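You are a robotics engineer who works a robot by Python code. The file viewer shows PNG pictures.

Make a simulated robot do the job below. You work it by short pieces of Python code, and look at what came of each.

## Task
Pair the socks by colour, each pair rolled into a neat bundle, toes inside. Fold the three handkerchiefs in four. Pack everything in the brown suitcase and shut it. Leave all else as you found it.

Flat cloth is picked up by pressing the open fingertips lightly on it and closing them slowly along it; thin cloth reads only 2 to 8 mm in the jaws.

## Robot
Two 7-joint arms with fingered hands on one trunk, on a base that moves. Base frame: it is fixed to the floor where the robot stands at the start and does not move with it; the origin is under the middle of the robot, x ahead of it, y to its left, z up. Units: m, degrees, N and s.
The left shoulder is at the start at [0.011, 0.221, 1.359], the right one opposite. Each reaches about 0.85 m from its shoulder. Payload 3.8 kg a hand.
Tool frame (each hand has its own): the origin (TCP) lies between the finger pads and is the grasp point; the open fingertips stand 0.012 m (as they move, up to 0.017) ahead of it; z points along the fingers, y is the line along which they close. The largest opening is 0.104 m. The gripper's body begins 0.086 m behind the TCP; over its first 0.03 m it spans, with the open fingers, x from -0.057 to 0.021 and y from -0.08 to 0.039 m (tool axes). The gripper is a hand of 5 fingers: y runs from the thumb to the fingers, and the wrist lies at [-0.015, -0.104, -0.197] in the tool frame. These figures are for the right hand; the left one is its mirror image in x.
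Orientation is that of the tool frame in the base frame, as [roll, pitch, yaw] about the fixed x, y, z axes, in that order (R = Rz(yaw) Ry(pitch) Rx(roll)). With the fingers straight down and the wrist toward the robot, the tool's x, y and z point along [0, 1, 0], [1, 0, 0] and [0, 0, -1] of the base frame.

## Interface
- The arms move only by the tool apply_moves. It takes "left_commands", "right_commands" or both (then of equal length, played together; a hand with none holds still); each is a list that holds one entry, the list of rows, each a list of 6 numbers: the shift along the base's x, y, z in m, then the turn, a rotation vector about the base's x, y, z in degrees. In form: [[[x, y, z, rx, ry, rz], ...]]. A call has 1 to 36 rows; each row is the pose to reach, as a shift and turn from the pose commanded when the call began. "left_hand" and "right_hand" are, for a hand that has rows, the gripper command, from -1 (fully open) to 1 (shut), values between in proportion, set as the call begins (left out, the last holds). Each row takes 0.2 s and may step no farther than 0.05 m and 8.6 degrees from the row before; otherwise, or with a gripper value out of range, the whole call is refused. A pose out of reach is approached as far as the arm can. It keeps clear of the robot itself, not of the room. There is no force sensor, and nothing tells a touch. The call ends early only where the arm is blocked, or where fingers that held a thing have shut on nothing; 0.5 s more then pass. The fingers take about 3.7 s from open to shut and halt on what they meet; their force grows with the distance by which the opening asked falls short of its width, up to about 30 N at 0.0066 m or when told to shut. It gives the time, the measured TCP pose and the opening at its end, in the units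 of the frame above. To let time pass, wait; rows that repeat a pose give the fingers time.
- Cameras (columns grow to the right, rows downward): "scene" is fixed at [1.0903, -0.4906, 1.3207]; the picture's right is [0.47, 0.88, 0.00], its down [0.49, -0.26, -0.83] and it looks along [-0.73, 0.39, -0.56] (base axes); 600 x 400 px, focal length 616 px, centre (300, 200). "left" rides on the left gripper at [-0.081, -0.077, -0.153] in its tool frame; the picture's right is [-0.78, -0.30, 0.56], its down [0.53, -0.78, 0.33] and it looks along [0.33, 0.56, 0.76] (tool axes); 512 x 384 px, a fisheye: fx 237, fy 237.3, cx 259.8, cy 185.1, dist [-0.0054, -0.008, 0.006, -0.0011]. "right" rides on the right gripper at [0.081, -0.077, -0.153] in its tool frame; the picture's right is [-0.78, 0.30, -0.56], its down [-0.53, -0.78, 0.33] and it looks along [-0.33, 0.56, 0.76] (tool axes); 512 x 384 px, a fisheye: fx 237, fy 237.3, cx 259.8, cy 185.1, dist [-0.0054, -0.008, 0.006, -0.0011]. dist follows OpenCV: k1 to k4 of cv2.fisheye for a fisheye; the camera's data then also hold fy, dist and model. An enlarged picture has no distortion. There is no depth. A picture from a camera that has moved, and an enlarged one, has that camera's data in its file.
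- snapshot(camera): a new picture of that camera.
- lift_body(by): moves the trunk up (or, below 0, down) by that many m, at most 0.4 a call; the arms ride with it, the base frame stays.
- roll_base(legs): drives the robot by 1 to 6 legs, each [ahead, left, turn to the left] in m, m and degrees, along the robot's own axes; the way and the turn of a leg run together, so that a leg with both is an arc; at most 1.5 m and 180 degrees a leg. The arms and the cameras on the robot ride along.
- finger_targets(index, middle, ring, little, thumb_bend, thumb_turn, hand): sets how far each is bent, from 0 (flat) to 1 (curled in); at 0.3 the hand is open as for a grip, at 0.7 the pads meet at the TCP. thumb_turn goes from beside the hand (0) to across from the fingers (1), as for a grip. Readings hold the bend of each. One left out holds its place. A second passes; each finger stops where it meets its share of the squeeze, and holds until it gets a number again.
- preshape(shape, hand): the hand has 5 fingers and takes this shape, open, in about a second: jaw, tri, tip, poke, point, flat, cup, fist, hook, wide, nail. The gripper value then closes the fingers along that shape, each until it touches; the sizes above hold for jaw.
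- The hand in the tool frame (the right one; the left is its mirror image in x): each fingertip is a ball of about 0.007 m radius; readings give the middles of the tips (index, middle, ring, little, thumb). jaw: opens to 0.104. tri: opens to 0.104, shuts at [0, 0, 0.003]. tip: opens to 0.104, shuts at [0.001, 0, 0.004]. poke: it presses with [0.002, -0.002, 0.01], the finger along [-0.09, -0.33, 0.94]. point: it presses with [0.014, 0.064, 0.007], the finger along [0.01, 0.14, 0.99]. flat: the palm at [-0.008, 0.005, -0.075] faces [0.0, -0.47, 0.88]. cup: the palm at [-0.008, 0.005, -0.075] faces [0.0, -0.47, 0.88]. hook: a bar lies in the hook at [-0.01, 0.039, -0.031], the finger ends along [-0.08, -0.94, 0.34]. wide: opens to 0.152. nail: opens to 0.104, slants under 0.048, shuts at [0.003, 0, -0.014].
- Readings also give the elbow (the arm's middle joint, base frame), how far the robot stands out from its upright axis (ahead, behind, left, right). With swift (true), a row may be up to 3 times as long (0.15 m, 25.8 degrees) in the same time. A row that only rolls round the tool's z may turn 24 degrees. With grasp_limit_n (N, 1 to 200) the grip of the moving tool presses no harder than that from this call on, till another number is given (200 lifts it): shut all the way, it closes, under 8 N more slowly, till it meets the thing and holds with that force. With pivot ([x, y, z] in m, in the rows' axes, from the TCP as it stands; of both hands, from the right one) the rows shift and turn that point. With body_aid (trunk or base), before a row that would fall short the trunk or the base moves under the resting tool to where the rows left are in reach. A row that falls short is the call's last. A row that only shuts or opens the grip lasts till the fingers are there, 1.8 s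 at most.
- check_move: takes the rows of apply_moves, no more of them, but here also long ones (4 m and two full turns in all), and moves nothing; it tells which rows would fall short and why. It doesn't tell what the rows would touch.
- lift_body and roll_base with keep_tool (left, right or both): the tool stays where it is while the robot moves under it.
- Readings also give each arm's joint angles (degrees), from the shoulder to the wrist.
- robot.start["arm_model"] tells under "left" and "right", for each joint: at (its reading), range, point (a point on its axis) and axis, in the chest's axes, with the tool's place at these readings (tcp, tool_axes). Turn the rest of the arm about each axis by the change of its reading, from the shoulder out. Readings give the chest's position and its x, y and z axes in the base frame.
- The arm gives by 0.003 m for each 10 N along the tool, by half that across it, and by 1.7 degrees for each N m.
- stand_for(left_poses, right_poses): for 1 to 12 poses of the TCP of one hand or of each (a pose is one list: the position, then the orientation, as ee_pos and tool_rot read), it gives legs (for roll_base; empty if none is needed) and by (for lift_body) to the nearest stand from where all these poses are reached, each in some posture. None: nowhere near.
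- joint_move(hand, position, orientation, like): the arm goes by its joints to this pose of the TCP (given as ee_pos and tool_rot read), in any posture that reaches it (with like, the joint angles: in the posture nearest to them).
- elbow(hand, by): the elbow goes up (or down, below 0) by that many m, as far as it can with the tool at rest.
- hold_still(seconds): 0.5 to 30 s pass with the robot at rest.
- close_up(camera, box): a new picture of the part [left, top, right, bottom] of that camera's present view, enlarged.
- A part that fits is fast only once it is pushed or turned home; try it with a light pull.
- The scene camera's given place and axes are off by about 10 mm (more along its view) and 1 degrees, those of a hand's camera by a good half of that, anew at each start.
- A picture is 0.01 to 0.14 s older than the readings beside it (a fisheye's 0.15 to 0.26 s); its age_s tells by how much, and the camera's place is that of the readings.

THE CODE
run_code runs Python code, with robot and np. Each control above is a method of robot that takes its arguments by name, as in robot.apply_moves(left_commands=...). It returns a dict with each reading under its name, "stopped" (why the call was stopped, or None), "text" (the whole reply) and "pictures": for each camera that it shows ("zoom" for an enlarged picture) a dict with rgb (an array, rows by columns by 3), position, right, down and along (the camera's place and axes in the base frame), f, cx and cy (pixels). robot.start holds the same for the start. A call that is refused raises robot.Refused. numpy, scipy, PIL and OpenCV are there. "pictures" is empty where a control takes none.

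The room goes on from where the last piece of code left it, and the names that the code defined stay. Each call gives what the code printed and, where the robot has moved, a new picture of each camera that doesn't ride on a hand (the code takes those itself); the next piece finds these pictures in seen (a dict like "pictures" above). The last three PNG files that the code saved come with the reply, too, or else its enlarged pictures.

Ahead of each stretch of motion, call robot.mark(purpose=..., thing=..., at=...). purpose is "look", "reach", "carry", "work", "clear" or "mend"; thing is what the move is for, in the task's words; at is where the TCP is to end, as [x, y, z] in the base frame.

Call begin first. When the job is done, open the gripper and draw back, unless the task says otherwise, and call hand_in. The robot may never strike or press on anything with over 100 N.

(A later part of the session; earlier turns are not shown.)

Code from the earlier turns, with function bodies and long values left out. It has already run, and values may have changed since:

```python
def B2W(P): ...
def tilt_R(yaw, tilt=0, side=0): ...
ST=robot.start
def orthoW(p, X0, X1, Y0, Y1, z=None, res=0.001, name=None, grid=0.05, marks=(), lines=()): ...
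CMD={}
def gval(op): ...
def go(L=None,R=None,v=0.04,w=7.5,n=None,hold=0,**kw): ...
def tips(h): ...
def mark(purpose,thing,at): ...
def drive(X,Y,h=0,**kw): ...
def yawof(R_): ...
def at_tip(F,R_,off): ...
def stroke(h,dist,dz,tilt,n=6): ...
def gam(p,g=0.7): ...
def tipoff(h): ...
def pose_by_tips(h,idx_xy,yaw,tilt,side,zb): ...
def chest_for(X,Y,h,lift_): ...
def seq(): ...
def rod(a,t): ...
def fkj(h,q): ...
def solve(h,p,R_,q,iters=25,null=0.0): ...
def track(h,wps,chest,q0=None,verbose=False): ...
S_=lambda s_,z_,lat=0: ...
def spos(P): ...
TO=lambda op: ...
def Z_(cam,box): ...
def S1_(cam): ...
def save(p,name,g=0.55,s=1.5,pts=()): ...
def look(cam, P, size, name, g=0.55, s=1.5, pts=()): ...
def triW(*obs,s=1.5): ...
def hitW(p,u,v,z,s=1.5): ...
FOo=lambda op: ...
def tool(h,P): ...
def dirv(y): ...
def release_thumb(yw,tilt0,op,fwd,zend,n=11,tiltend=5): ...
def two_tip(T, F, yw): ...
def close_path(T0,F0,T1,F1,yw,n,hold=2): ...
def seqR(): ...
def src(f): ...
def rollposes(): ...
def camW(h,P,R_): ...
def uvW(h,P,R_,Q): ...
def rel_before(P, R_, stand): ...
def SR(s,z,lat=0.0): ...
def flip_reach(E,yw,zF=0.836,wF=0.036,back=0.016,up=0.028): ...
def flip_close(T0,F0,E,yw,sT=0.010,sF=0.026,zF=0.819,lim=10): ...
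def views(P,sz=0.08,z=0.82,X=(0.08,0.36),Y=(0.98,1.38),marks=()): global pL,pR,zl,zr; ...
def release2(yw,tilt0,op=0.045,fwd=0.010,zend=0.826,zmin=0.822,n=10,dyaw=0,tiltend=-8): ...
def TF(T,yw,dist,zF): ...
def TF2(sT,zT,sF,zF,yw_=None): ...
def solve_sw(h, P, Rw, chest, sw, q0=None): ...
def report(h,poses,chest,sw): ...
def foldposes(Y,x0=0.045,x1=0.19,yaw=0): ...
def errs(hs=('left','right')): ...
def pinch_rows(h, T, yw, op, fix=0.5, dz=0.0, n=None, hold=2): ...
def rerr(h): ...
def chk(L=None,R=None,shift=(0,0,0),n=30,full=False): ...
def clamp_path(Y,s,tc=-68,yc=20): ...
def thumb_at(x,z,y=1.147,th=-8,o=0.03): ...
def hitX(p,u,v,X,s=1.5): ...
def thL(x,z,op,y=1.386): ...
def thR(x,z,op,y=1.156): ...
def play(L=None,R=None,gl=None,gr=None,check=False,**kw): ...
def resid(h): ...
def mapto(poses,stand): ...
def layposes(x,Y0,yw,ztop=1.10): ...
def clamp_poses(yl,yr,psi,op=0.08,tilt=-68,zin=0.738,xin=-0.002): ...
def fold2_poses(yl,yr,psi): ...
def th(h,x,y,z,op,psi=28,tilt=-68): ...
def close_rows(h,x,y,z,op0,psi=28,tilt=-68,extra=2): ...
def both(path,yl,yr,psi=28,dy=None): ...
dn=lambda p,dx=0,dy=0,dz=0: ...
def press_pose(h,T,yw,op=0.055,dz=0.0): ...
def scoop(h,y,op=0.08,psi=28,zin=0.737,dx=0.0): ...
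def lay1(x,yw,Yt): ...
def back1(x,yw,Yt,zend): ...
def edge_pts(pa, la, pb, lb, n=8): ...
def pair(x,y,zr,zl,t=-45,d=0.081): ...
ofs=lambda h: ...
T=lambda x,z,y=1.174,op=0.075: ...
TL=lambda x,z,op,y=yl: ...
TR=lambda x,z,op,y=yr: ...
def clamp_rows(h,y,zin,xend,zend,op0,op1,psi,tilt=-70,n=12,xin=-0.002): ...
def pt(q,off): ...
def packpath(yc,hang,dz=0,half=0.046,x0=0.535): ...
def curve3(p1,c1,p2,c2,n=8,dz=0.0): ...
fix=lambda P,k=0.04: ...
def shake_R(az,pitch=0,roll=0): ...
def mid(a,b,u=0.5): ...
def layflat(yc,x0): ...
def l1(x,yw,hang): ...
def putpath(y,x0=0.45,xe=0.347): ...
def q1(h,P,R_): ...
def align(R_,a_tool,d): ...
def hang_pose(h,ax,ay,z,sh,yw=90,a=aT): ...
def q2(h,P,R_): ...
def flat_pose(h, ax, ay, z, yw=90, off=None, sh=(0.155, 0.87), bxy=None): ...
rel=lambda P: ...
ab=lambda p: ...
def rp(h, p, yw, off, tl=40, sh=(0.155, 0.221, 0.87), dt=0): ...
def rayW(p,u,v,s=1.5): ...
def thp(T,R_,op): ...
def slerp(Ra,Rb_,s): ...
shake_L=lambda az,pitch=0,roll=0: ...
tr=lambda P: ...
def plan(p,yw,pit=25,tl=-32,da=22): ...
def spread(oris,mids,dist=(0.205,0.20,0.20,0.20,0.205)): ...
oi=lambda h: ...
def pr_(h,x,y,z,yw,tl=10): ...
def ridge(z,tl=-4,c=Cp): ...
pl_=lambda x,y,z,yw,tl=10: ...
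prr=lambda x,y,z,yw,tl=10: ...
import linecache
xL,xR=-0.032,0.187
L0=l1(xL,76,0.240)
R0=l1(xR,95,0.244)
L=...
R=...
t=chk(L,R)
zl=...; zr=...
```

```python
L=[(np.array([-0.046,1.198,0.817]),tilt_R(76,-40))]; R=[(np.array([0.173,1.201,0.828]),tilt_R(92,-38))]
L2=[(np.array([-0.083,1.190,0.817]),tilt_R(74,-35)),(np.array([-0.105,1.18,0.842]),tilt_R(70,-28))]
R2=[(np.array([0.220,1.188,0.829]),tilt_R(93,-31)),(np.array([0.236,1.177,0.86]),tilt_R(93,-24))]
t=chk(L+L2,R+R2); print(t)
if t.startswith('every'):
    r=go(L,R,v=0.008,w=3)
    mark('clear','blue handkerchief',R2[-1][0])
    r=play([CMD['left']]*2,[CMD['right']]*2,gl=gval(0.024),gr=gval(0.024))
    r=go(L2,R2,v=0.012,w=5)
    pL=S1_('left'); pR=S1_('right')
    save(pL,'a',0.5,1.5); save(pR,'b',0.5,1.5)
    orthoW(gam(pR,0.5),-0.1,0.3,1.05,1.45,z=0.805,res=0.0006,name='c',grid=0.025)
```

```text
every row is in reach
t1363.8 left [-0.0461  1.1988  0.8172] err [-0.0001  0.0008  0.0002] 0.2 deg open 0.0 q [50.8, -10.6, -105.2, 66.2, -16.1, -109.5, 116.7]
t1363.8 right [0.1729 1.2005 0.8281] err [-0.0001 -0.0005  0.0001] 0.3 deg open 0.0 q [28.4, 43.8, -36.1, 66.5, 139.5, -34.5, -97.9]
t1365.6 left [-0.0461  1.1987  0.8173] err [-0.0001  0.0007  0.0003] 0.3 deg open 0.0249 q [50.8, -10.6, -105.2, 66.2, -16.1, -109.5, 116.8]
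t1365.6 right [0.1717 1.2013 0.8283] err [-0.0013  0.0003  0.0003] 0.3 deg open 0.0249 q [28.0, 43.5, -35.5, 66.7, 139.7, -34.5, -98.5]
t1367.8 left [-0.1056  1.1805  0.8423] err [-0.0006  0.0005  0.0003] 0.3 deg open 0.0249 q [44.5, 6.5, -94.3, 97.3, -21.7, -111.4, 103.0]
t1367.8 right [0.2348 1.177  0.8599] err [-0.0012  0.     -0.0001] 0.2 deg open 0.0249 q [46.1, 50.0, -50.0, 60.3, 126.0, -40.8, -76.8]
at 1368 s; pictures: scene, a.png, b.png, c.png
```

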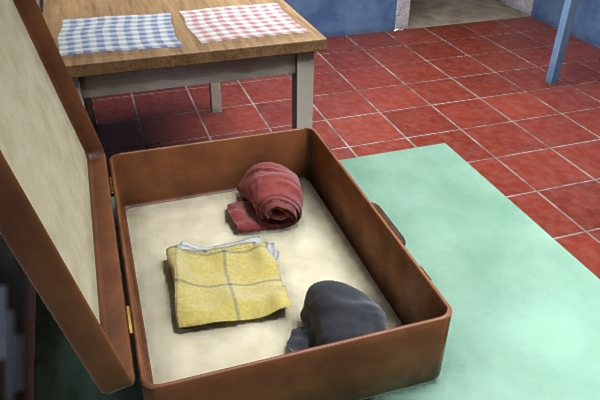

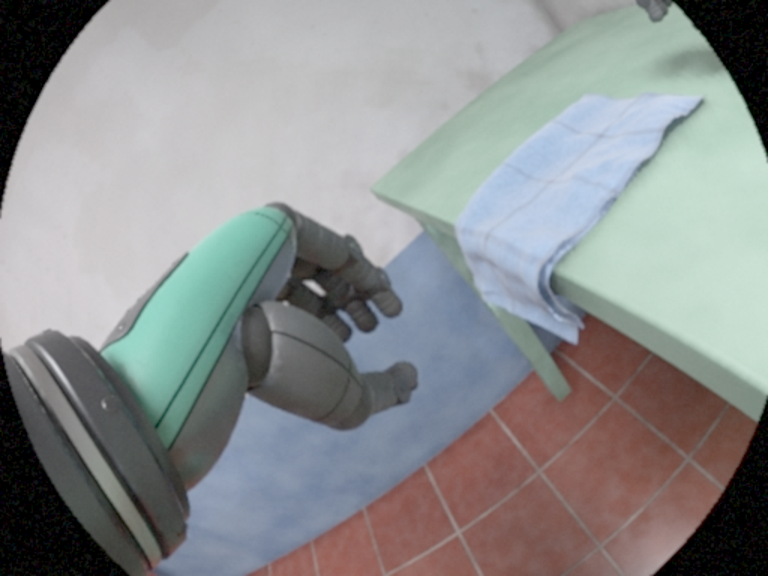

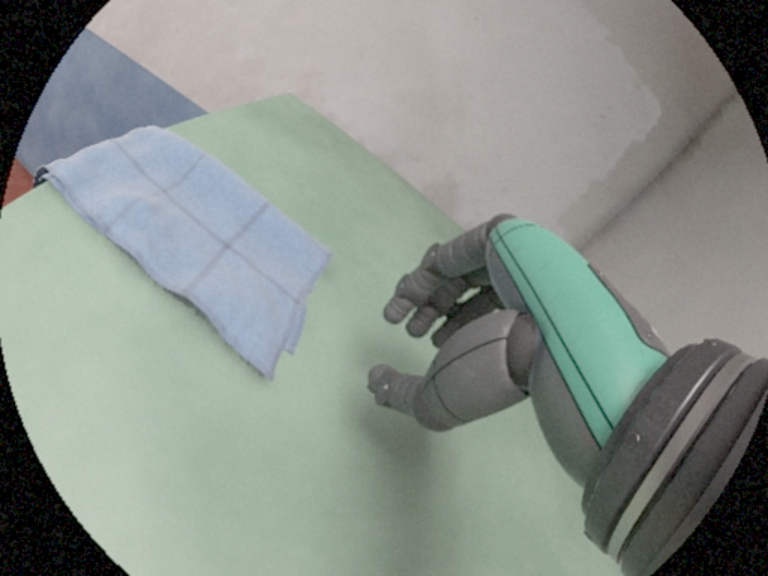

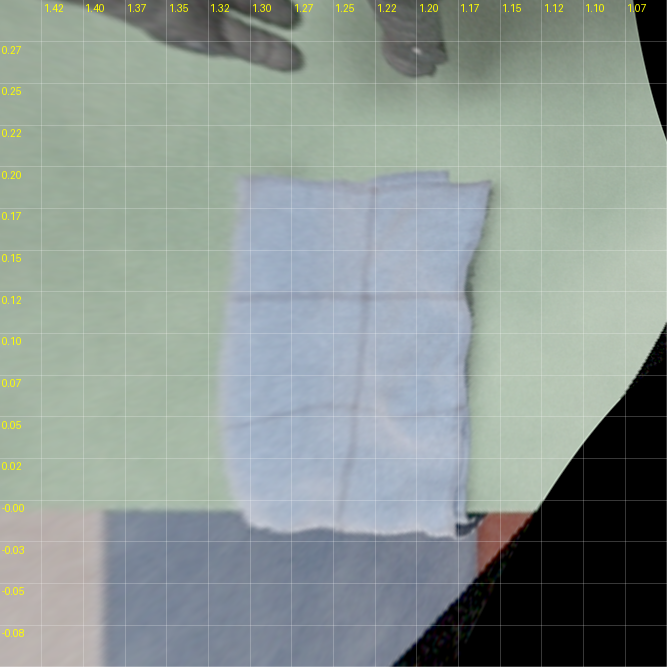

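```python
stand=(-0.49,1.20,0)
preL=[(np.array([-0.085,1.295,0.865]),tilt_R(-24,-56))]; preR=[(np.array([-0.085,1.175,0.865]),tilt_R(30,-56))]
upL=[(np.array([-0.13,1.20,0.865]),tilt_R(62,-30))]; upR=[(np.array([0.20,1.17,0.905]),tilt_R(90,-22))]
L=upL+mapto(preL,stand); R=upR+mapto(preR,stand)
t=chk(L,R); print(t)
if t.startswith('every'):
    mark('reach','blue handkerchief',preR[0][0])
    r=go(L,R,v=0.035,w=7,gl=gval(0.085),gr=gval(0.085))
    print(B2W(ST['left_elbow']),B2W(ST['right_elbow']),ST['stands out'])
    if not r.get('stopped') and ST['stands out'][2]<0.545:
        r=drive(*stand); print(r.get('stopped'))
    zl=look('left',[-0.02,1.235,0.76],0.10,'a',g=0.5); zr=look('right',[-0.02,1.235,0.76],0.10,'b',g=0.5)
```

```text
every row is in reach
t1371.4 left [-0.2074  1.285   0.8647] err [-0.0006 -0.0002 -0.0003] 0.2 deg open 0.085 q [61.0, 54.0, -123.2, 115.1, -73.5, -71.0, 132.0]
t1371.4 right [-0.1163  1.2066  0.8652] err [-0.0002  0.0001  0.0002] 0.2 deg open 0.0841 q [4.7, 43.9, -57.0, 112.3, 83.6, 33.2, -56.8]
[-0.6182  1.3415  1.1088] [-0.0629  0.6863  0.9989] [0.46, 0.36, 0.52, 0.48]
base [-0.4881  1.1953 -0.7   ]
t1374.5 left [-0.0808  1.2878  0.8644] err [0. 0. 0.] 0.0 deg open 0.085 q [61.1, 54.0, -123.2, 115.1, -73.5, -71.0, 132.1]
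t1374.5 right [-0.0827  1.1675  0.8651] err [0. 0. 0.] 0.0 deg open 0.0841 q [4.7, 43.9, -57.0, 112.3, 83.6, 33.2, -56.8]
None
at 1374 s; pictures: scene, a.png, b.png
```

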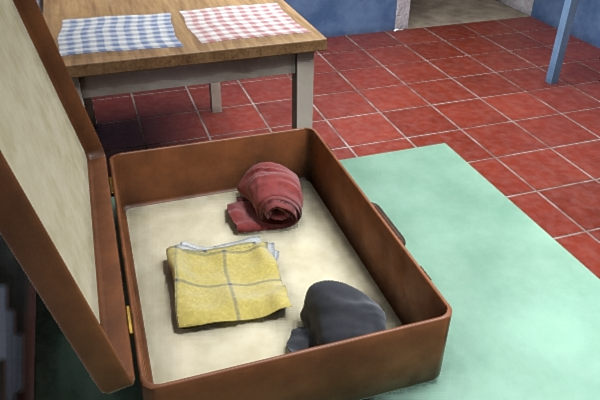

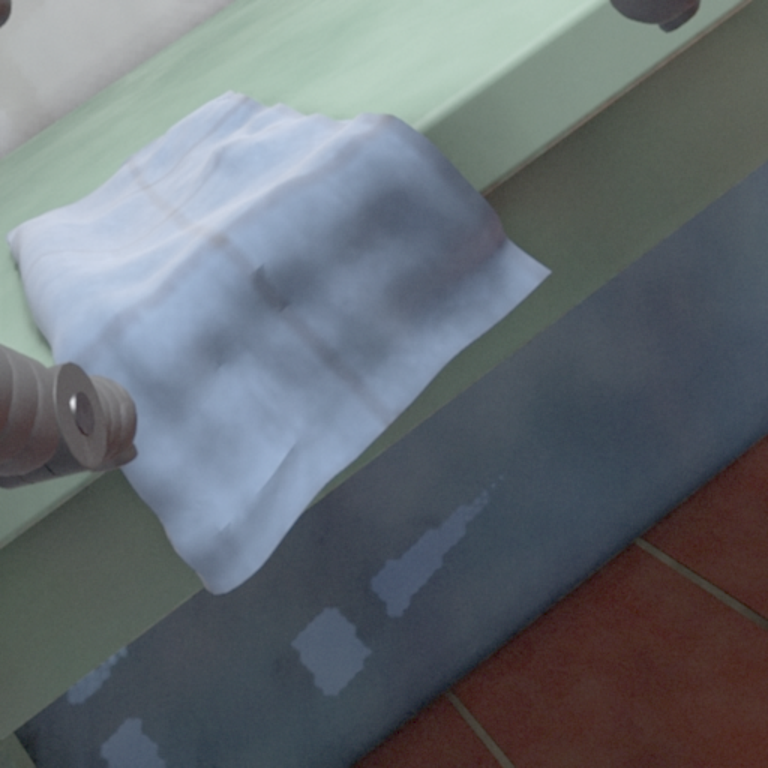

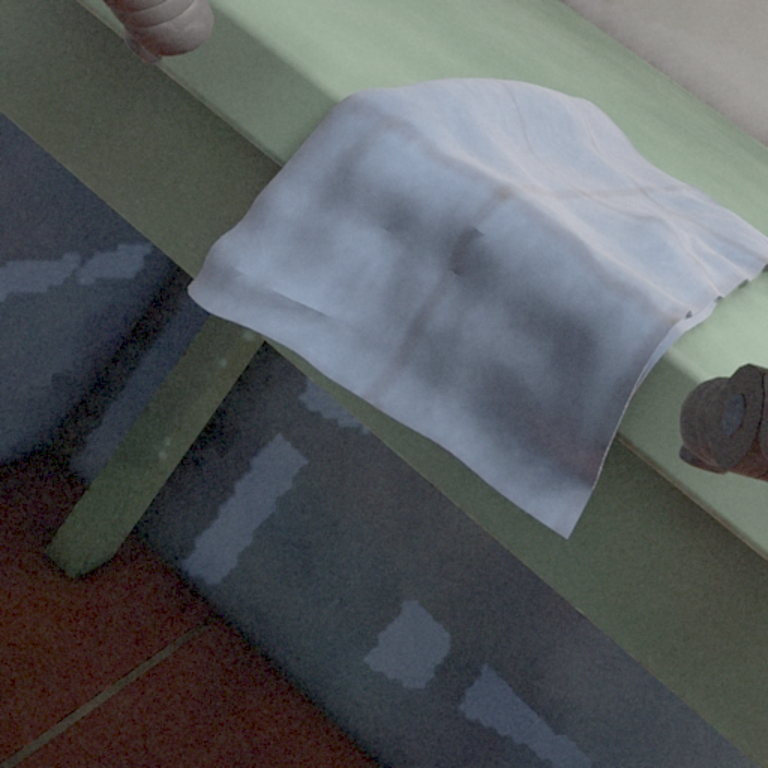

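```python
for nm,a,b in [('crease corner',(217,594),(189,290)),('open corner',(550,271),(568,538)),('mid',(391,423),(365,402)),('cross',(218,240),(510,192)),('node',(259,268),(478,228))]:
    print(nm,triW((zl,*a),(zr,*b)))
```

```text
crease corner (array([-0.0296,  1.3062,  0.7269]), array([0.0005, 0.0005]))
open corner (array([-0.0215,  1.1688,  0.7387]), array([0.0004, 0.0004]))
mid (array([-0.0327,  1.2385,  0.7377]), array([0.0004, 0.0004]))
cross (array([-0.0077,  1.2468,  0.8015]), array([0.0015, 0.0015]))
node (array([-0.0227,  1.2436,  0.7923]), array([0.0011, 0.0011]))
at 1374 s; pictures: none, as the robot has not moved
```

```python
yl,yr=1.283,1.194
aL,sL,cL=clamp_rows('left',yl,0.719,-0.048,0.790,0.100,0.066,26,n=14,xin=0.0); aR,sR,cR=clamp_rows('right',yr,0.725,-0.048,0.790,0.100,0.066,28,n=14,xin=0.002)
t=chk(aL+sL+cL,aR+sR+cR,n=36); print(t)
if t.startswith('every'):
    mark('reach','blue handkerchief',sR[-1][0])
    r=go(aL,aR,v=0.022,w=5,gl=gval(0.10),gr=gval(0.10))
    print(tips('left').round(3),tips('right').round(3))
    zl=look('left',[-0.02,1.20,0.76],0.065,'a',g=0.5); zr=look('right',[-0.02,1.275,0.76],0.07,'b',g=0.5)
```

```text
every row is in reach
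t1376.7 left [0.0149 1.275  0.775 ] err [-0.0004 -0.0006  0.0005] 0.2 deg open 0.0945 q [49.2, 27.5, -118.1, 63.6, -83.6, -80.1, 159.6]
t1376.7 right [0.0173 1.2017 0.7806] err [ 0.0003 -0.0002  0.0001] 0.2 deg open 0.0951 q [24.4, 17.9, -69.1, 58.7, 54.0, 55.6, -18.3]
[[ 0.032  1.259  0.827]
 [ 0.04   1.275  0.827]
 [ 0.046  1.291  0.83 ]
 [ 0.037  1.313  0.834]
 [-0.001  1.283  0.72 ]] [[0.035 1.217 0.832]
 [0.043 1.203 0.833]
 [0.047 1.185 0.834]
 [0.039 1.164 0.839]
 [0.002 1.194 0.726]]
at 1377 s; pictures: scene, a.png, b.png
```

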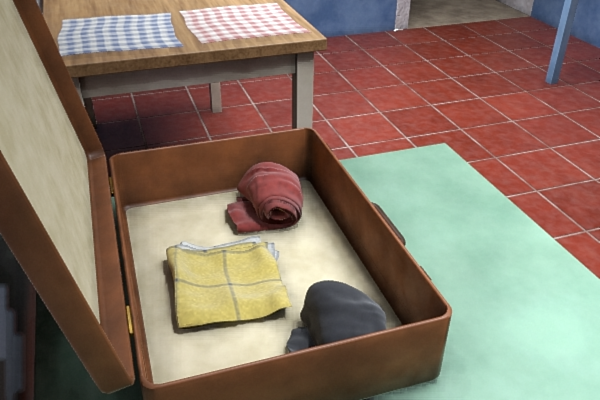

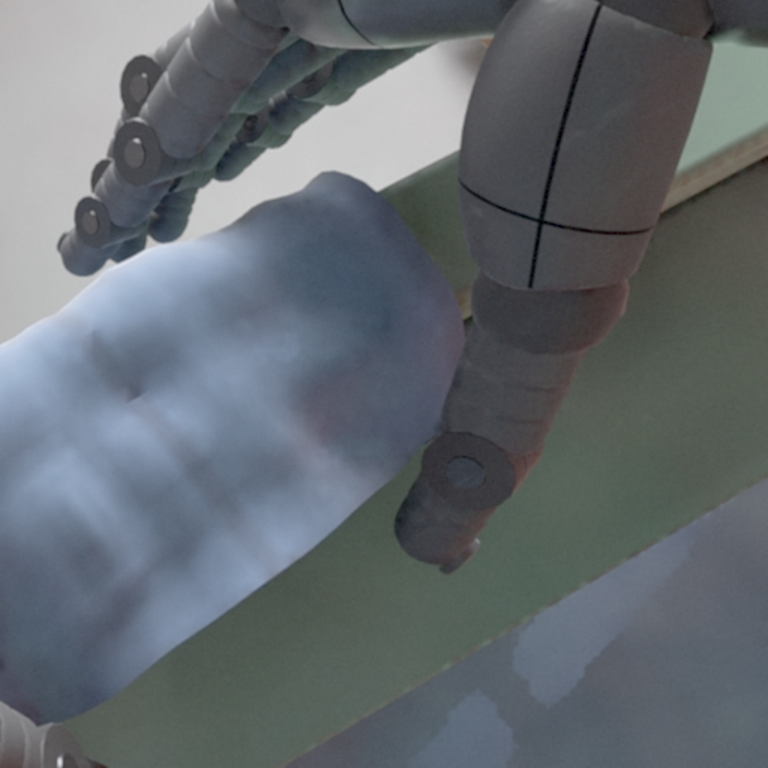

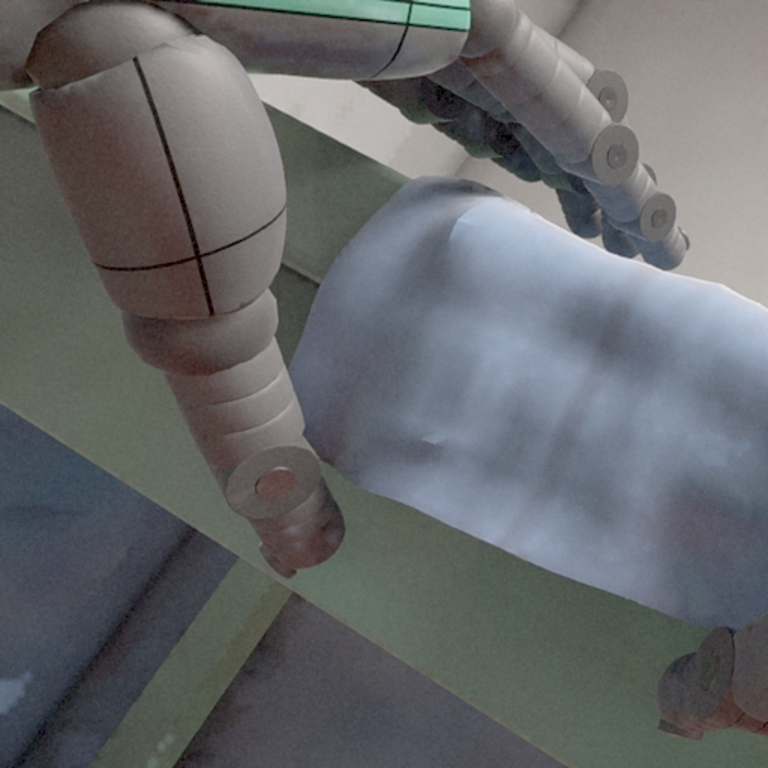

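```python
print('mid hem',triW((zl,292,563),(zr,505,548)))
print('node',triW((zl,137,396),(zr,600,372)))
print(curve3(zl,[(430,442),(370,498),(300,558),(220,618),(140,675),(62,720)],zr,[(315,450),(350,482),(420,510),(505,548),(600,585),(700,625)],6))
print(B2W(zl['position']),B2W(zr['position']))
```

```text
mid hem (array([-0.032 ,  1.2349,  0.7399]), array([0.0006, 0.0006]))
node (array([-0.0219,  1.2403,  0.7788]), array([0.0004, 0.0004]))
[[-0.0946  1.2368  0.749   0.      6.    ]
 [-0.083   1.241   0.7463  0.0004  9.    ]
 [-0.0706  1.2475  0.7435  0.001   9.    ]
 [-0.0547  1.2558  0.7404  0.0012  9.    ]
 [-0.0335  1.2669  0.7364  0.001   9.    ]
 [ 1.0744  1.3041  0.5942  0.     69.    ]]
[-0.1704  1.2792  0.7533] [-0.1736  1.1935  0.7639]
at 1377 s; pictures: none, as the robot has not moved
```

```python
r=play(sL,sR,gl=gval(0.066),gr=gval(0.066))
print(tips('left')[4],tips('right')[4])
zl=look('left',[-0.05,1.20,0.795],0.055,'a',g=0.5); zr=look('right',[-0.05,1.275,0.795],0.06,'b',g=0.5); z3=look('right',[-0.05,1.20,0.795],0.05,'c',g=0.5)
```

```text
t1380.1 left [-0.0384  1.2776  0.8292] err [-0.0005 -0.0005 -0.0004] 0.2 deg open 0.0673 q [53.7, 39.9, -120.3, 89.0, -84.3, -81.8, 146.8]
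t1380.1 right [-0.0384  1.1993  0.8293] err [-0.0003  0.     -0.0003] 0.3 deg open 0.067 q [15.3, 29.2, -65.7, 84.5, 59.3, 49.8, -32.0]
[-0.0478  1.2824  0.789 ] [-0.0483  1.1941  0.7893]
at 1380 s; pictures: scene, a.png, b.png, c.png
```

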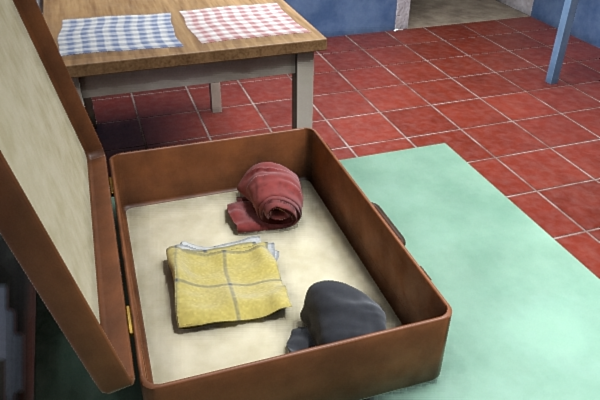

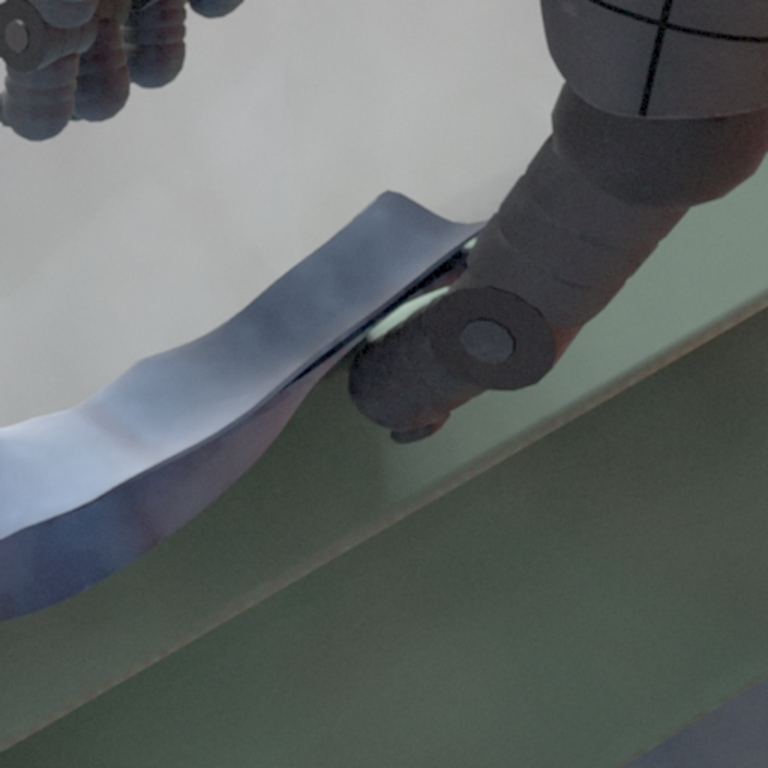

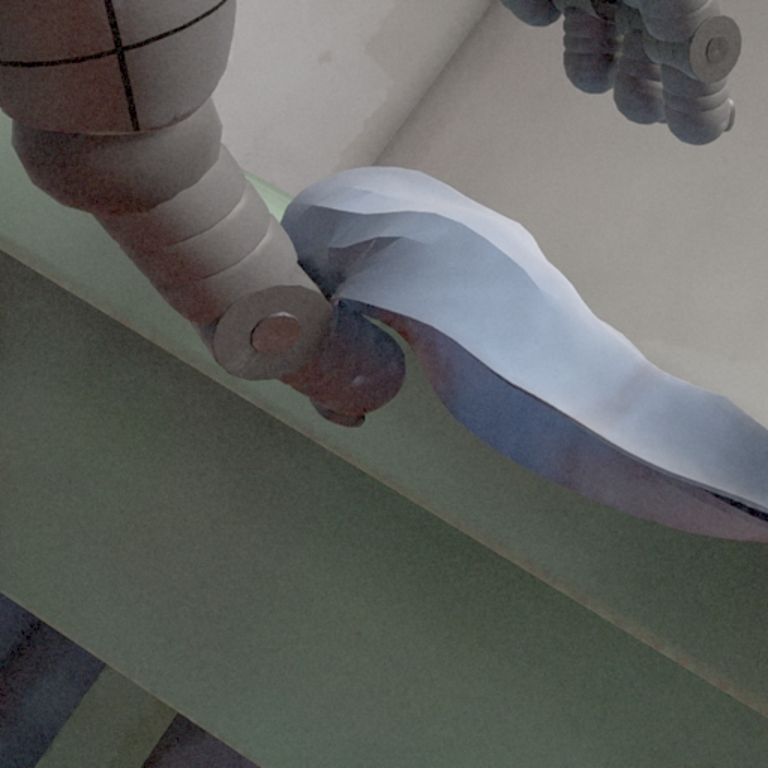

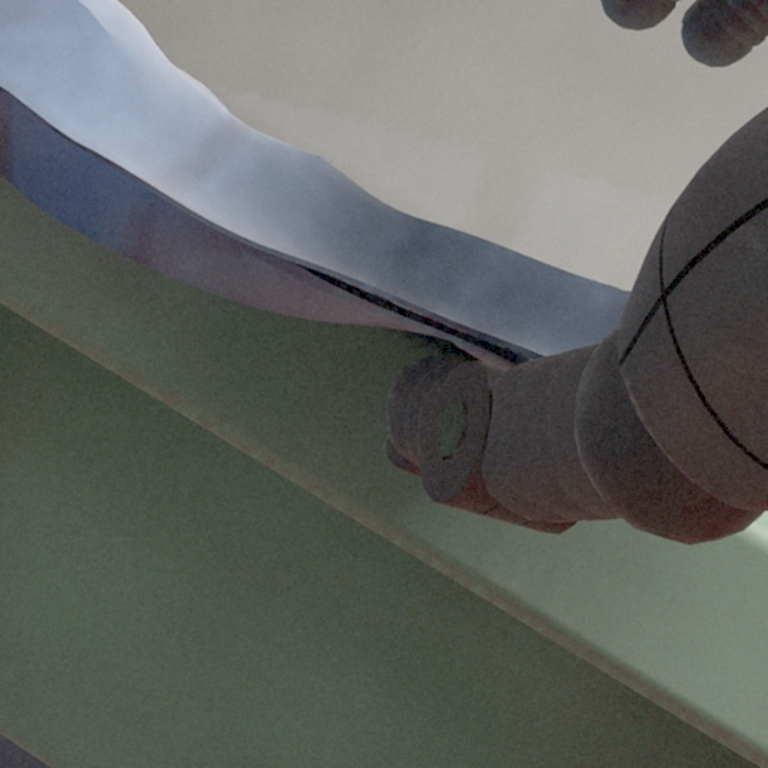

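```python
print('top mid',triW((zl,147,470),(zr,588,422)),'under mid',triW((zl,160,538),(zr,555,485)))
z4=look('left',[-0.05,1.28,0.80],0.035,'a',g=0.4); z5=look('right',[-0.05,1.283,0.80],0.028,'b',g=0.38); z6=look('left',[-0.05,1.195,0.80],0.028,'c',g=0.38)
```

```text
top mid (array([-0.0602,  1.2407,  0.7997]), array([0.0013, 0.0013])) under mid (array([-0.052 ,  1.2423,  0.7888]), array([0.0004, 0.0004]))
at 1380 s; pictures: a.png, b.png, c.png
```

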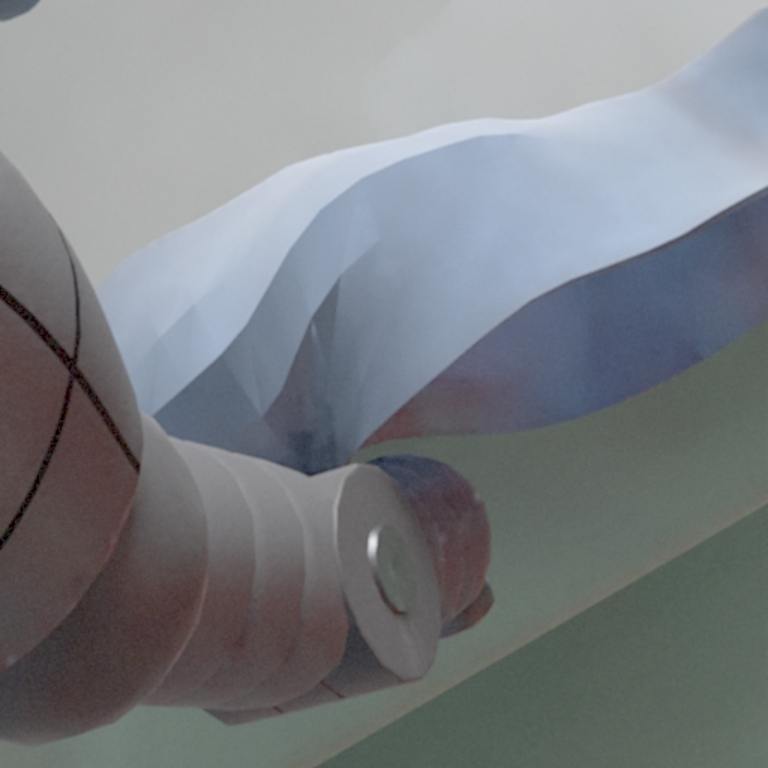

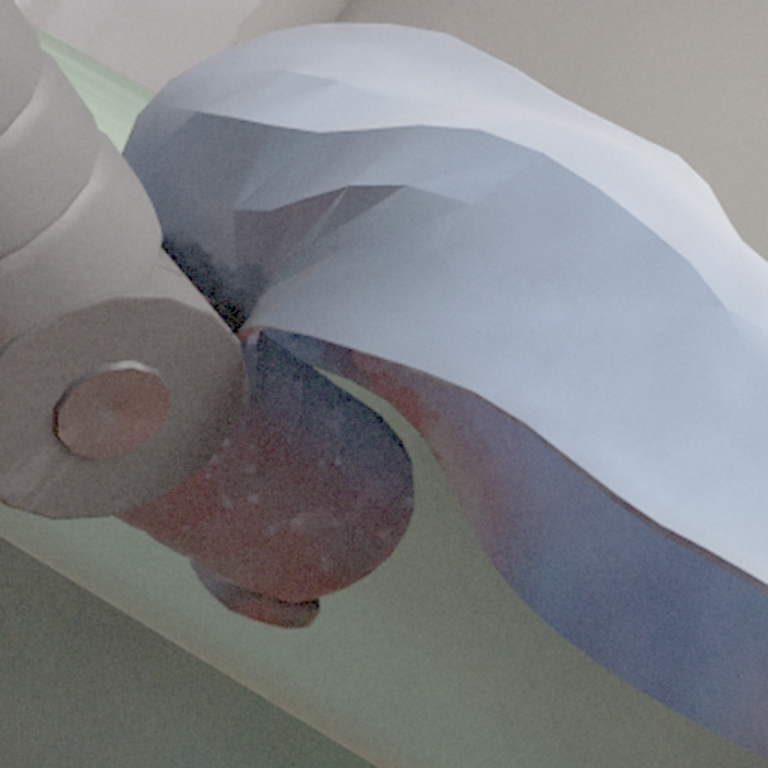

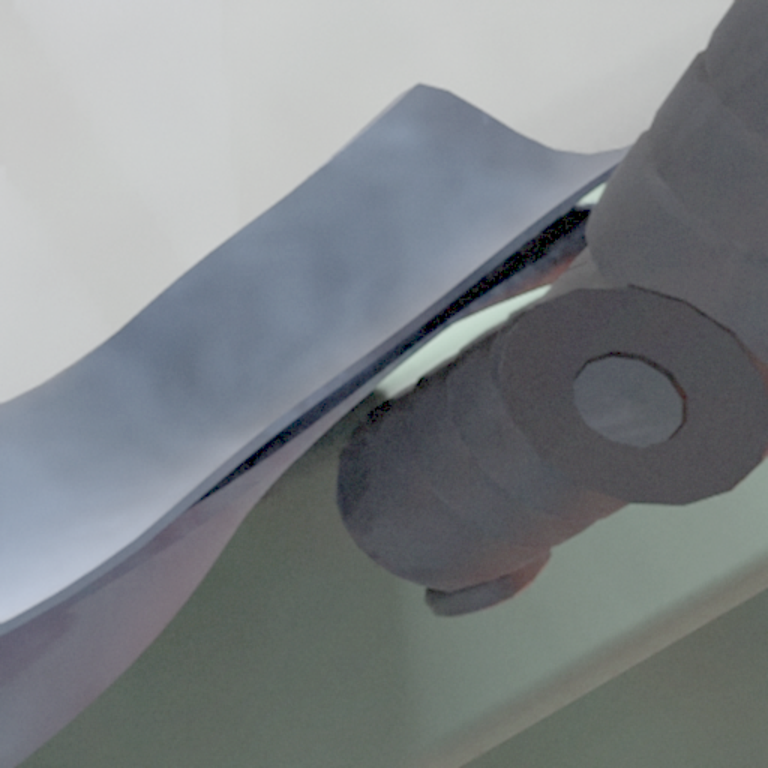

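```python
cL2=[dn(p,min(0.006,0.002*(i+1)),0,0.003) for i,p in enumerate(cL)]; cR2=[dn(p,min(0.006,0.002*(i+1)),0,0.003) for i,p in enumerate(cR)]
r=play(cL2,cR2,gl=1,gr=1,grasp_limit_n=12); print(ST['left_opening'],ST['right_opening'])
z5=look('right',[-0.045,1.275,0.80],0.04,'a',g=0.42); z6=look('left',[-0.045,1.20,0.80],0.04,'b',g=0.42)
```

```text
t1383.1 left [-0.0422  1.2824  0.8018] err [-0.0001 -0.0006  0.0003] 0.2 deg open 0.0 q [50.2, 37.0, -120.1, 82.1, -85.4, -83.5, 150.1]
t1383.1 right [-0.0425  1.1938  0.8013] err [-0.0004 -0.0002 -0.0002] 0.3 deg open 0.0 q [15.8, 27.2, -67.3, 77.6, 56.4, 53.8, -27.8]
0.0 0.0
at 1383 s; pictures: scene, a.png, b.png
```

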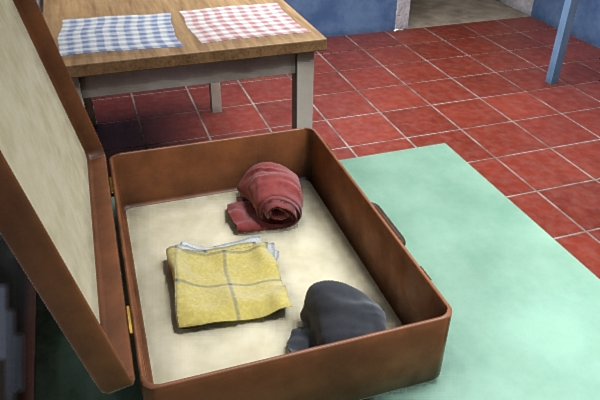

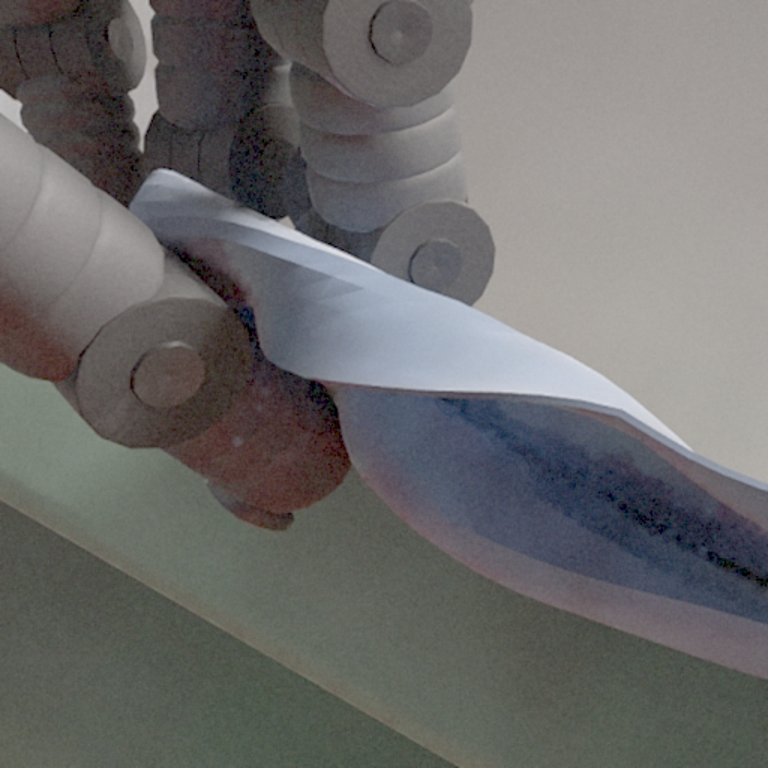

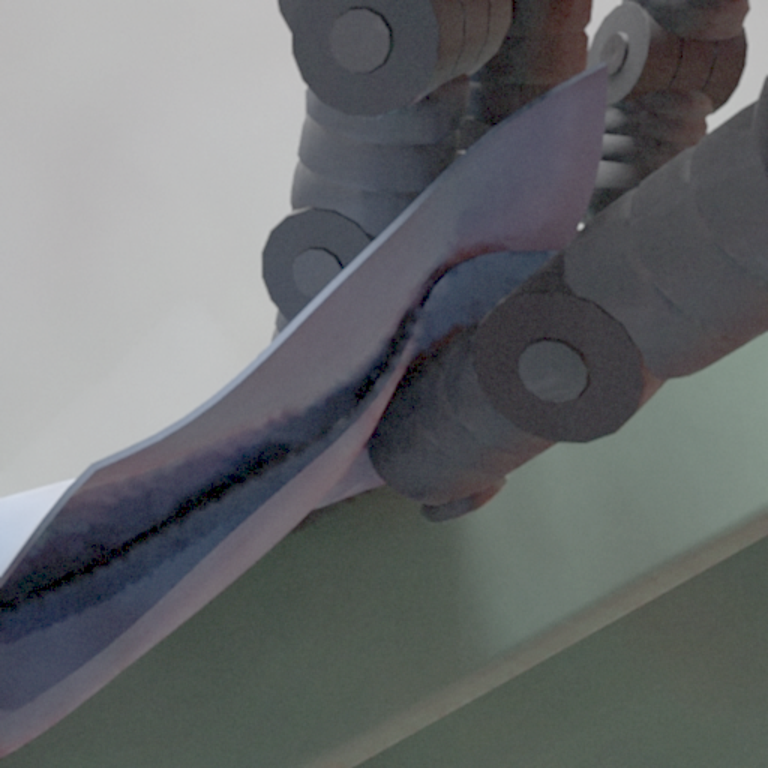

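```python
up=[(-0.030,0.84,-60),(0.0,0.95,-45),(0.02,1.07,-32),(0.02,1.12,-25)]
yl,yr=1.283,1.194
L,R=both(up,yl,yr); t=chk(L,R,n=36); print(t)
if t.startswith('every'):
    mark('work','blue handkerchief',R[-1][0])
    r=go(L,R,v=0.025,w=5)
    print(B2W(ST['left_elbow']),ST['stands out'])
    zl=look('left',[0.02,1.24,1.00],0.13,'a',g=0.5); zr=look('right',[0.02,1.24,1.00],0.13,'b',g=0.5)
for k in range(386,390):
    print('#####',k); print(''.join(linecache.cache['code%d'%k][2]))
```

```text
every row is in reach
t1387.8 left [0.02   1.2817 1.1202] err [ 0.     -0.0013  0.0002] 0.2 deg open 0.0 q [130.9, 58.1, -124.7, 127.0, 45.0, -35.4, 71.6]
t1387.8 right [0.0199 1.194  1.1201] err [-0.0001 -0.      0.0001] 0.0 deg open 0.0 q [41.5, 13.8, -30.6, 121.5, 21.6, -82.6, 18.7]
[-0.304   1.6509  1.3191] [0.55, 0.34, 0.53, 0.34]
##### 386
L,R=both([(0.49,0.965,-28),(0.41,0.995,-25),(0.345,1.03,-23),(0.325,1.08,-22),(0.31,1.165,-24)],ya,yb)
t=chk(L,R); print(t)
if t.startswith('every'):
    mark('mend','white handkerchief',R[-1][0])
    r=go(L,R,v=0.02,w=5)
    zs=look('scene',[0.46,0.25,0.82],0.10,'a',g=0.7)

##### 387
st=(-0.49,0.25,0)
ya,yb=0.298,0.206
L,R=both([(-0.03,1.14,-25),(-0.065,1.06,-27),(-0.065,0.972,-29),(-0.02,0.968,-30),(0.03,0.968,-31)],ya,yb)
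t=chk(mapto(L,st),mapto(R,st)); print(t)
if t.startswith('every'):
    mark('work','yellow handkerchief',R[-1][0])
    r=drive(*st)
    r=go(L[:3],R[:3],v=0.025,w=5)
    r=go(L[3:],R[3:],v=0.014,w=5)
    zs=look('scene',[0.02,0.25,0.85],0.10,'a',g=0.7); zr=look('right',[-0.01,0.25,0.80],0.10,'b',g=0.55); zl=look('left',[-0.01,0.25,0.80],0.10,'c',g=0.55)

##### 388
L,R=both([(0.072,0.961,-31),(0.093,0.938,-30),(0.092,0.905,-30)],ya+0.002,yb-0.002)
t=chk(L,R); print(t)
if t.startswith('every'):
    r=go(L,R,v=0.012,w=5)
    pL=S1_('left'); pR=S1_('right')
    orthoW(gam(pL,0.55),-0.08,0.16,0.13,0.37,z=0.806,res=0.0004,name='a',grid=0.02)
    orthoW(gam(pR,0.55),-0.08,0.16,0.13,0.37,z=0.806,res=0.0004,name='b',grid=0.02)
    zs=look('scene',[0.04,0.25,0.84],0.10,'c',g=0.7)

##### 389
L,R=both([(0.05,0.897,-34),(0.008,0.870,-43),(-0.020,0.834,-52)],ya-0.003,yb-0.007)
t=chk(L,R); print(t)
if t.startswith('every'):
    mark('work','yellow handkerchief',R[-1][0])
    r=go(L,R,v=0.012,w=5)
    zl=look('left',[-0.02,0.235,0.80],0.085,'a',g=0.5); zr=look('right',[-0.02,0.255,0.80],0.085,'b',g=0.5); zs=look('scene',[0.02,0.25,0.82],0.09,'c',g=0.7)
at 1388 s; pictures: scene, a.png, b.png
```

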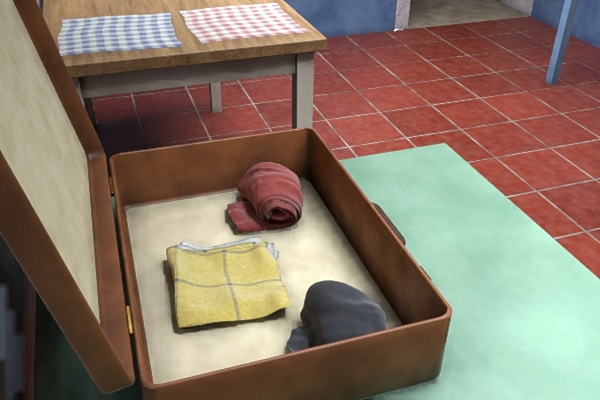

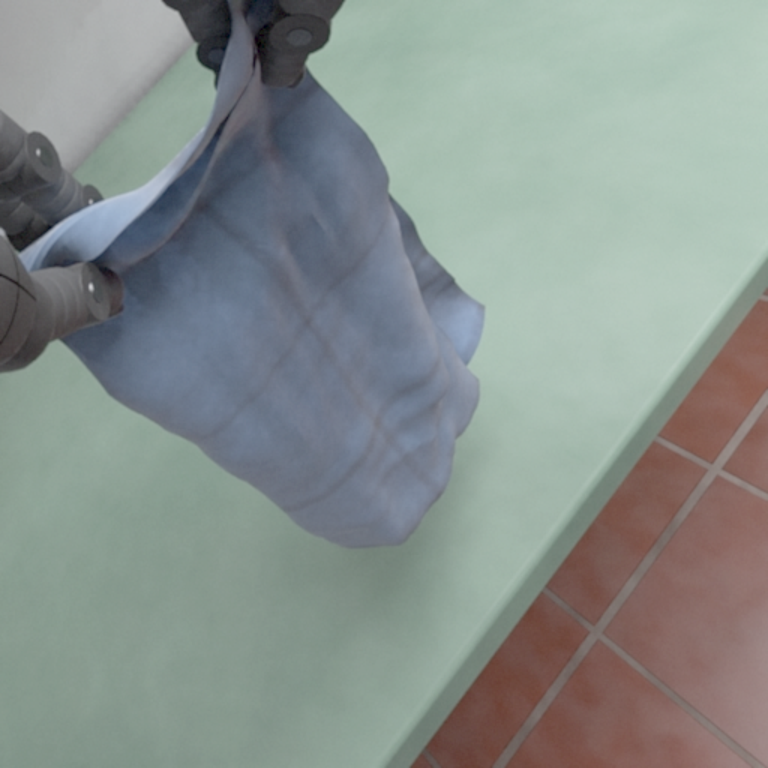

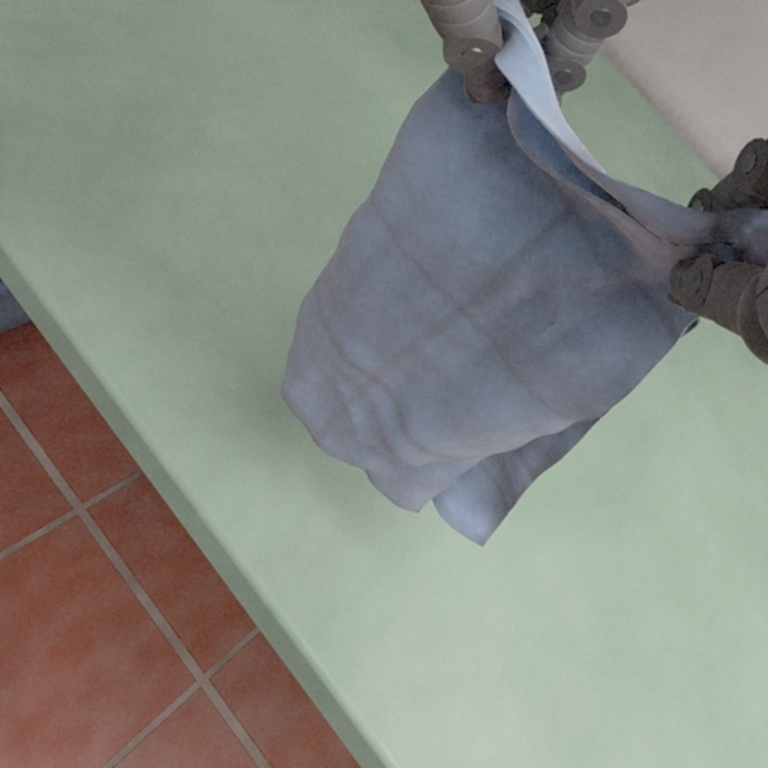

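```python
for nm,a,b in [('crease corner',(402,543),(283,390)),('near corner',(478,385),(418,511)),('far corner',(484,308),(484,545)),('cross1',(308,322),(461,310)),('cross2',(378,424),(372,378))]:
    print(nm,triW((zl,*a),(zr,*b)))
```

```text
crease corner (array([0.0093, 1.2842, 0.8748]), array([0.0053, 0.0053]))
near corner (array([0.0361, 1.19  , 0.8507]), array([0.0047, 0.0047]))
far corner (array([0.0523, 1.1498, 0.8569]), array([0.0015, 0.0015]))
cross1 (array([0.0208, 1.2425, 1.0137]), array([0.0007, 0.0007]))
cross2 (array([0.0141, 1.2515, 0.9422]), array([0.0021, 0.0021]))
at 1388 s; pictures: none, as the robot has not moved
```

```python
ya,yb=1.285,1.192
L,R=both([(-0.035,1.11,-25),(-0.065,1.06,-27),(-0.062,1.002,-29),(-0.02,0.998,-30),(0.03,0.995,-31),(0.075,0.983,-31)],ya,yb)
t=chk(L,R); print(t)
if t.startswith('every'):
    mark('work','blue handkerchief',R[-1][0])
    r=go(L[:3],R[:3],v=0.022,w=5)
    r=go(L[3:],R[3:],v=0.014,w=5)
    zl=look('left',[0.0,1.24,0.82],0.10,'a',g=0.55); zr=look('right',[0.0,1.24,0.82],0.10,'b',g=0.55)
```

```text
left hand would fall short: row 11, 12, 13 (row 11: joint 4 at its end (1 is at the shoulder); short by 0.012 m and 1.0 degrees; another posture of the arm reaches the last pose; with body_aid the robot looks for a place from which the rows are in reach)
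at 1389 s; pictures: scene
```

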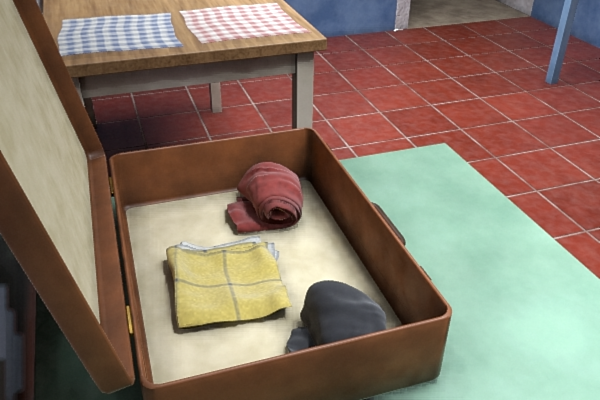

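```python
ya,yb=1.243,1.150
L,R=both([(-0.035,1.11,-25),(-0.065,1.06,-27),(-0.062,1.002,-29),(-0.02,0.998,-30),(0.03,0.995,-31),(0.075,0.983,-31)],ya,yb)
t=chk(L,R); print(t)
if t.startswith('every'):
    mark('work','blue handkerchief',R[-1][0])
    r=go(L[:3],R[:3],v=0.022,w=5)
    r=go(L[3:],R[3:],v=0.014,w=5)
    zl=look('left',[0.0,1.2,0.82],0.10,'a',g=0.55); zr=look('right',[0.0,1.2,0.82],0.10,'b',g=0.55)
```

```text
every row is in reach
t1391.7 left [-0.0628  1.2406  1.0028] err [-0.0008 -0.0024  0.0008] 0.4 deg open 0.0 q [107.0, 55.6, -125.5, 140.3, 0.1, -52.9, 99.6]
t1391.7 right [-0.0632  1.1506  1.0019] err [-0.0012  0.0006 -0.0001] 0.3 deg open 0.0 q [6.6, 28.9, -27.3, 139.4, 11.8, -60.2, 19.3]
t1394.4 left [0.074  1.2407 0.9839] err [-0.001  -0.0023  0.0009] 0.5 deg open 0.0 q [101.5, 45.3, -120.7, 111.6, -1.8, -35.0, 103.6]
t1394.4 right [0.0742 1.1504 0.9827] err [-0.0008  0.0004 -0.0003] 0.1 deg open 0.0 q [25.2, 23.0, -29.3, 110.3, 21.9, -48.3, 11.1]
at 1394 s; pictures: scene, a.png, b.png
```

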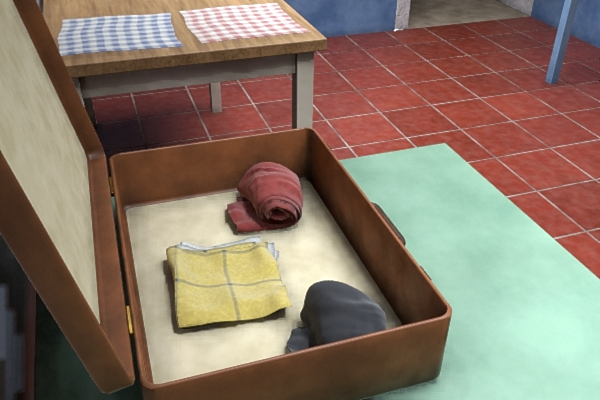

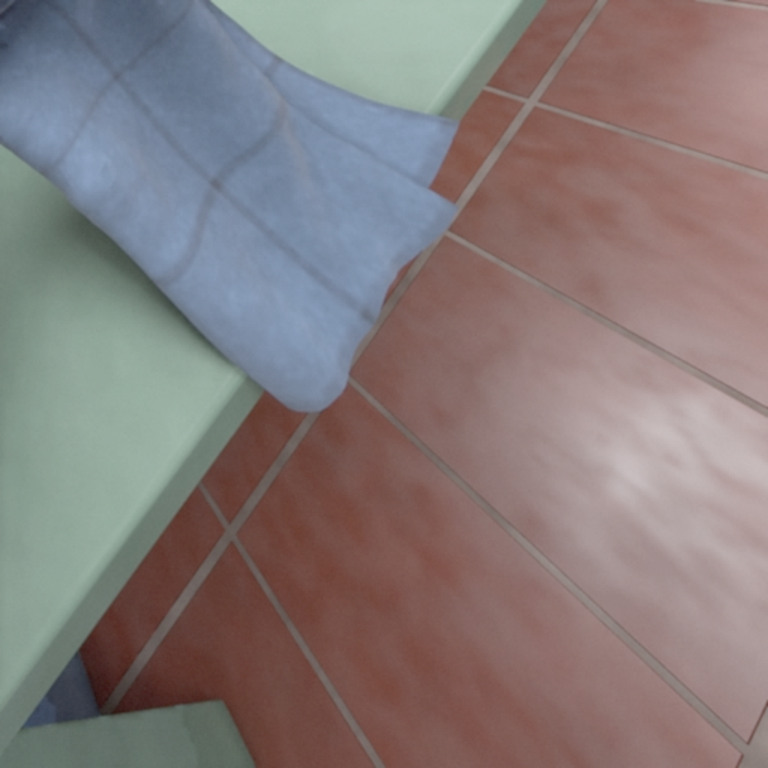

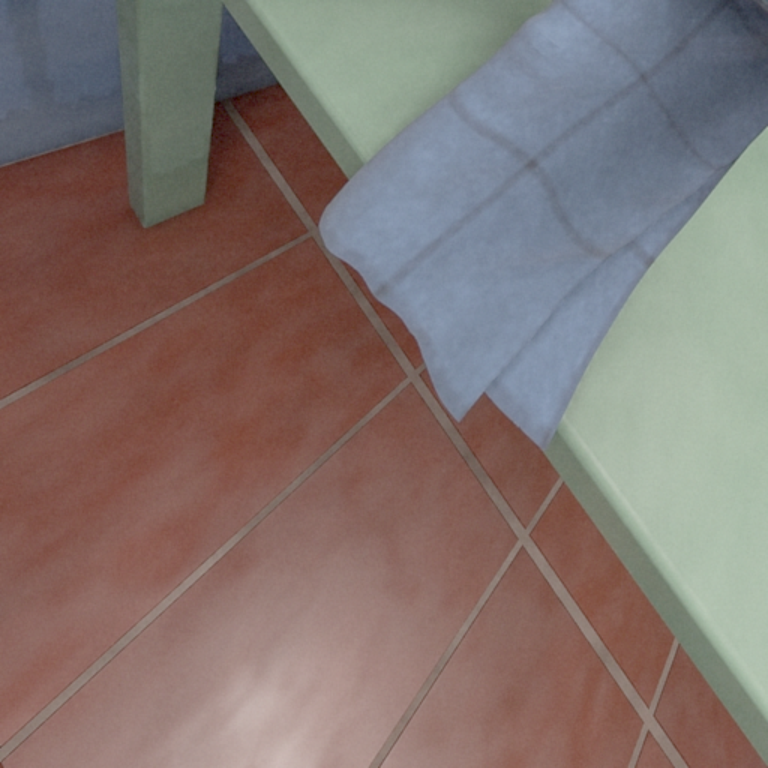

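```python
for nm,a,b in [('crease corner',(312,411),(322,225)),('near corner',(458,209),(459,422)),('far corner',(461,122),(545,448)),('mid hem',(376,322),(377,297)),('cross3',(217,184),(532,164)),('centre',(117,76),(643,76))]:
    print(nm,triW((zl,*a),(zr,*b)))
```

```text
crease corner (array([-0.0281,  1.2521,  0.7649]), array([0.0012, 0.0012]))
near corner (array([-0.0302,  1.1376,  0.7745]), array([0.0007, 0.0007]))
far corner (array([-0.0197,  1.1028,  0.7914]), array([0.0003, 0.0003]))
mid hem (array([-0.0306,  1.2042,  0.7797]), array([0.0005, 0.0005]))
cross3 (array([0.0228, 1.2054, 0.8285]), array([0.0004, 0.0004]))
centre (array([0.0617, 1.1999, 0.8878]), array([0.0004, 0.0004]))
at 1394 s; pictures: none, as the robot has not moved
```

```python
L,R=both([(0.098,0.955,-31),(0.108,0.928,-30),(0.104,0.905,-30)],ya,yb)
t=chk(L,R); print(t)
if t.startswith('every'):
    r=go(L,R,v=0.012,w=5)
    pL=S1_('left'); pR=S1_('right')
    orthoW(gam(pL,0.55),-0.08,0.16,1.07,1.31,z=0.806,res=0.0004,name='a',grid=0.02)
    orthoW(gam(pR,0.55),-0.08,0.16,1.07,1.31,z=0.806,res=0.0004,name='b',grid=0.02)
    save(pR,'c',0.55,1.5)
```

```text
every row is in reach
t1396.6 left [0.1035 1.2407 0.9056] err [-0.0005 -0.0023  0.0006] 0.4 deg open 0.0 q [88.9, 39.2, -117.9, 97.2, -14.2, -31.1, 111.0]
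t1396.6 right [0.1037 1.1511 0.9053] err [-0.0003  0.0011  0.0003] 0.3 deg open 0.0 q [25.3, 20.6, -32.3, 95.7, 22.7, -35.7, 6.8]
at 1397 s; pictures: scene, a.png, b.png, c.png
```

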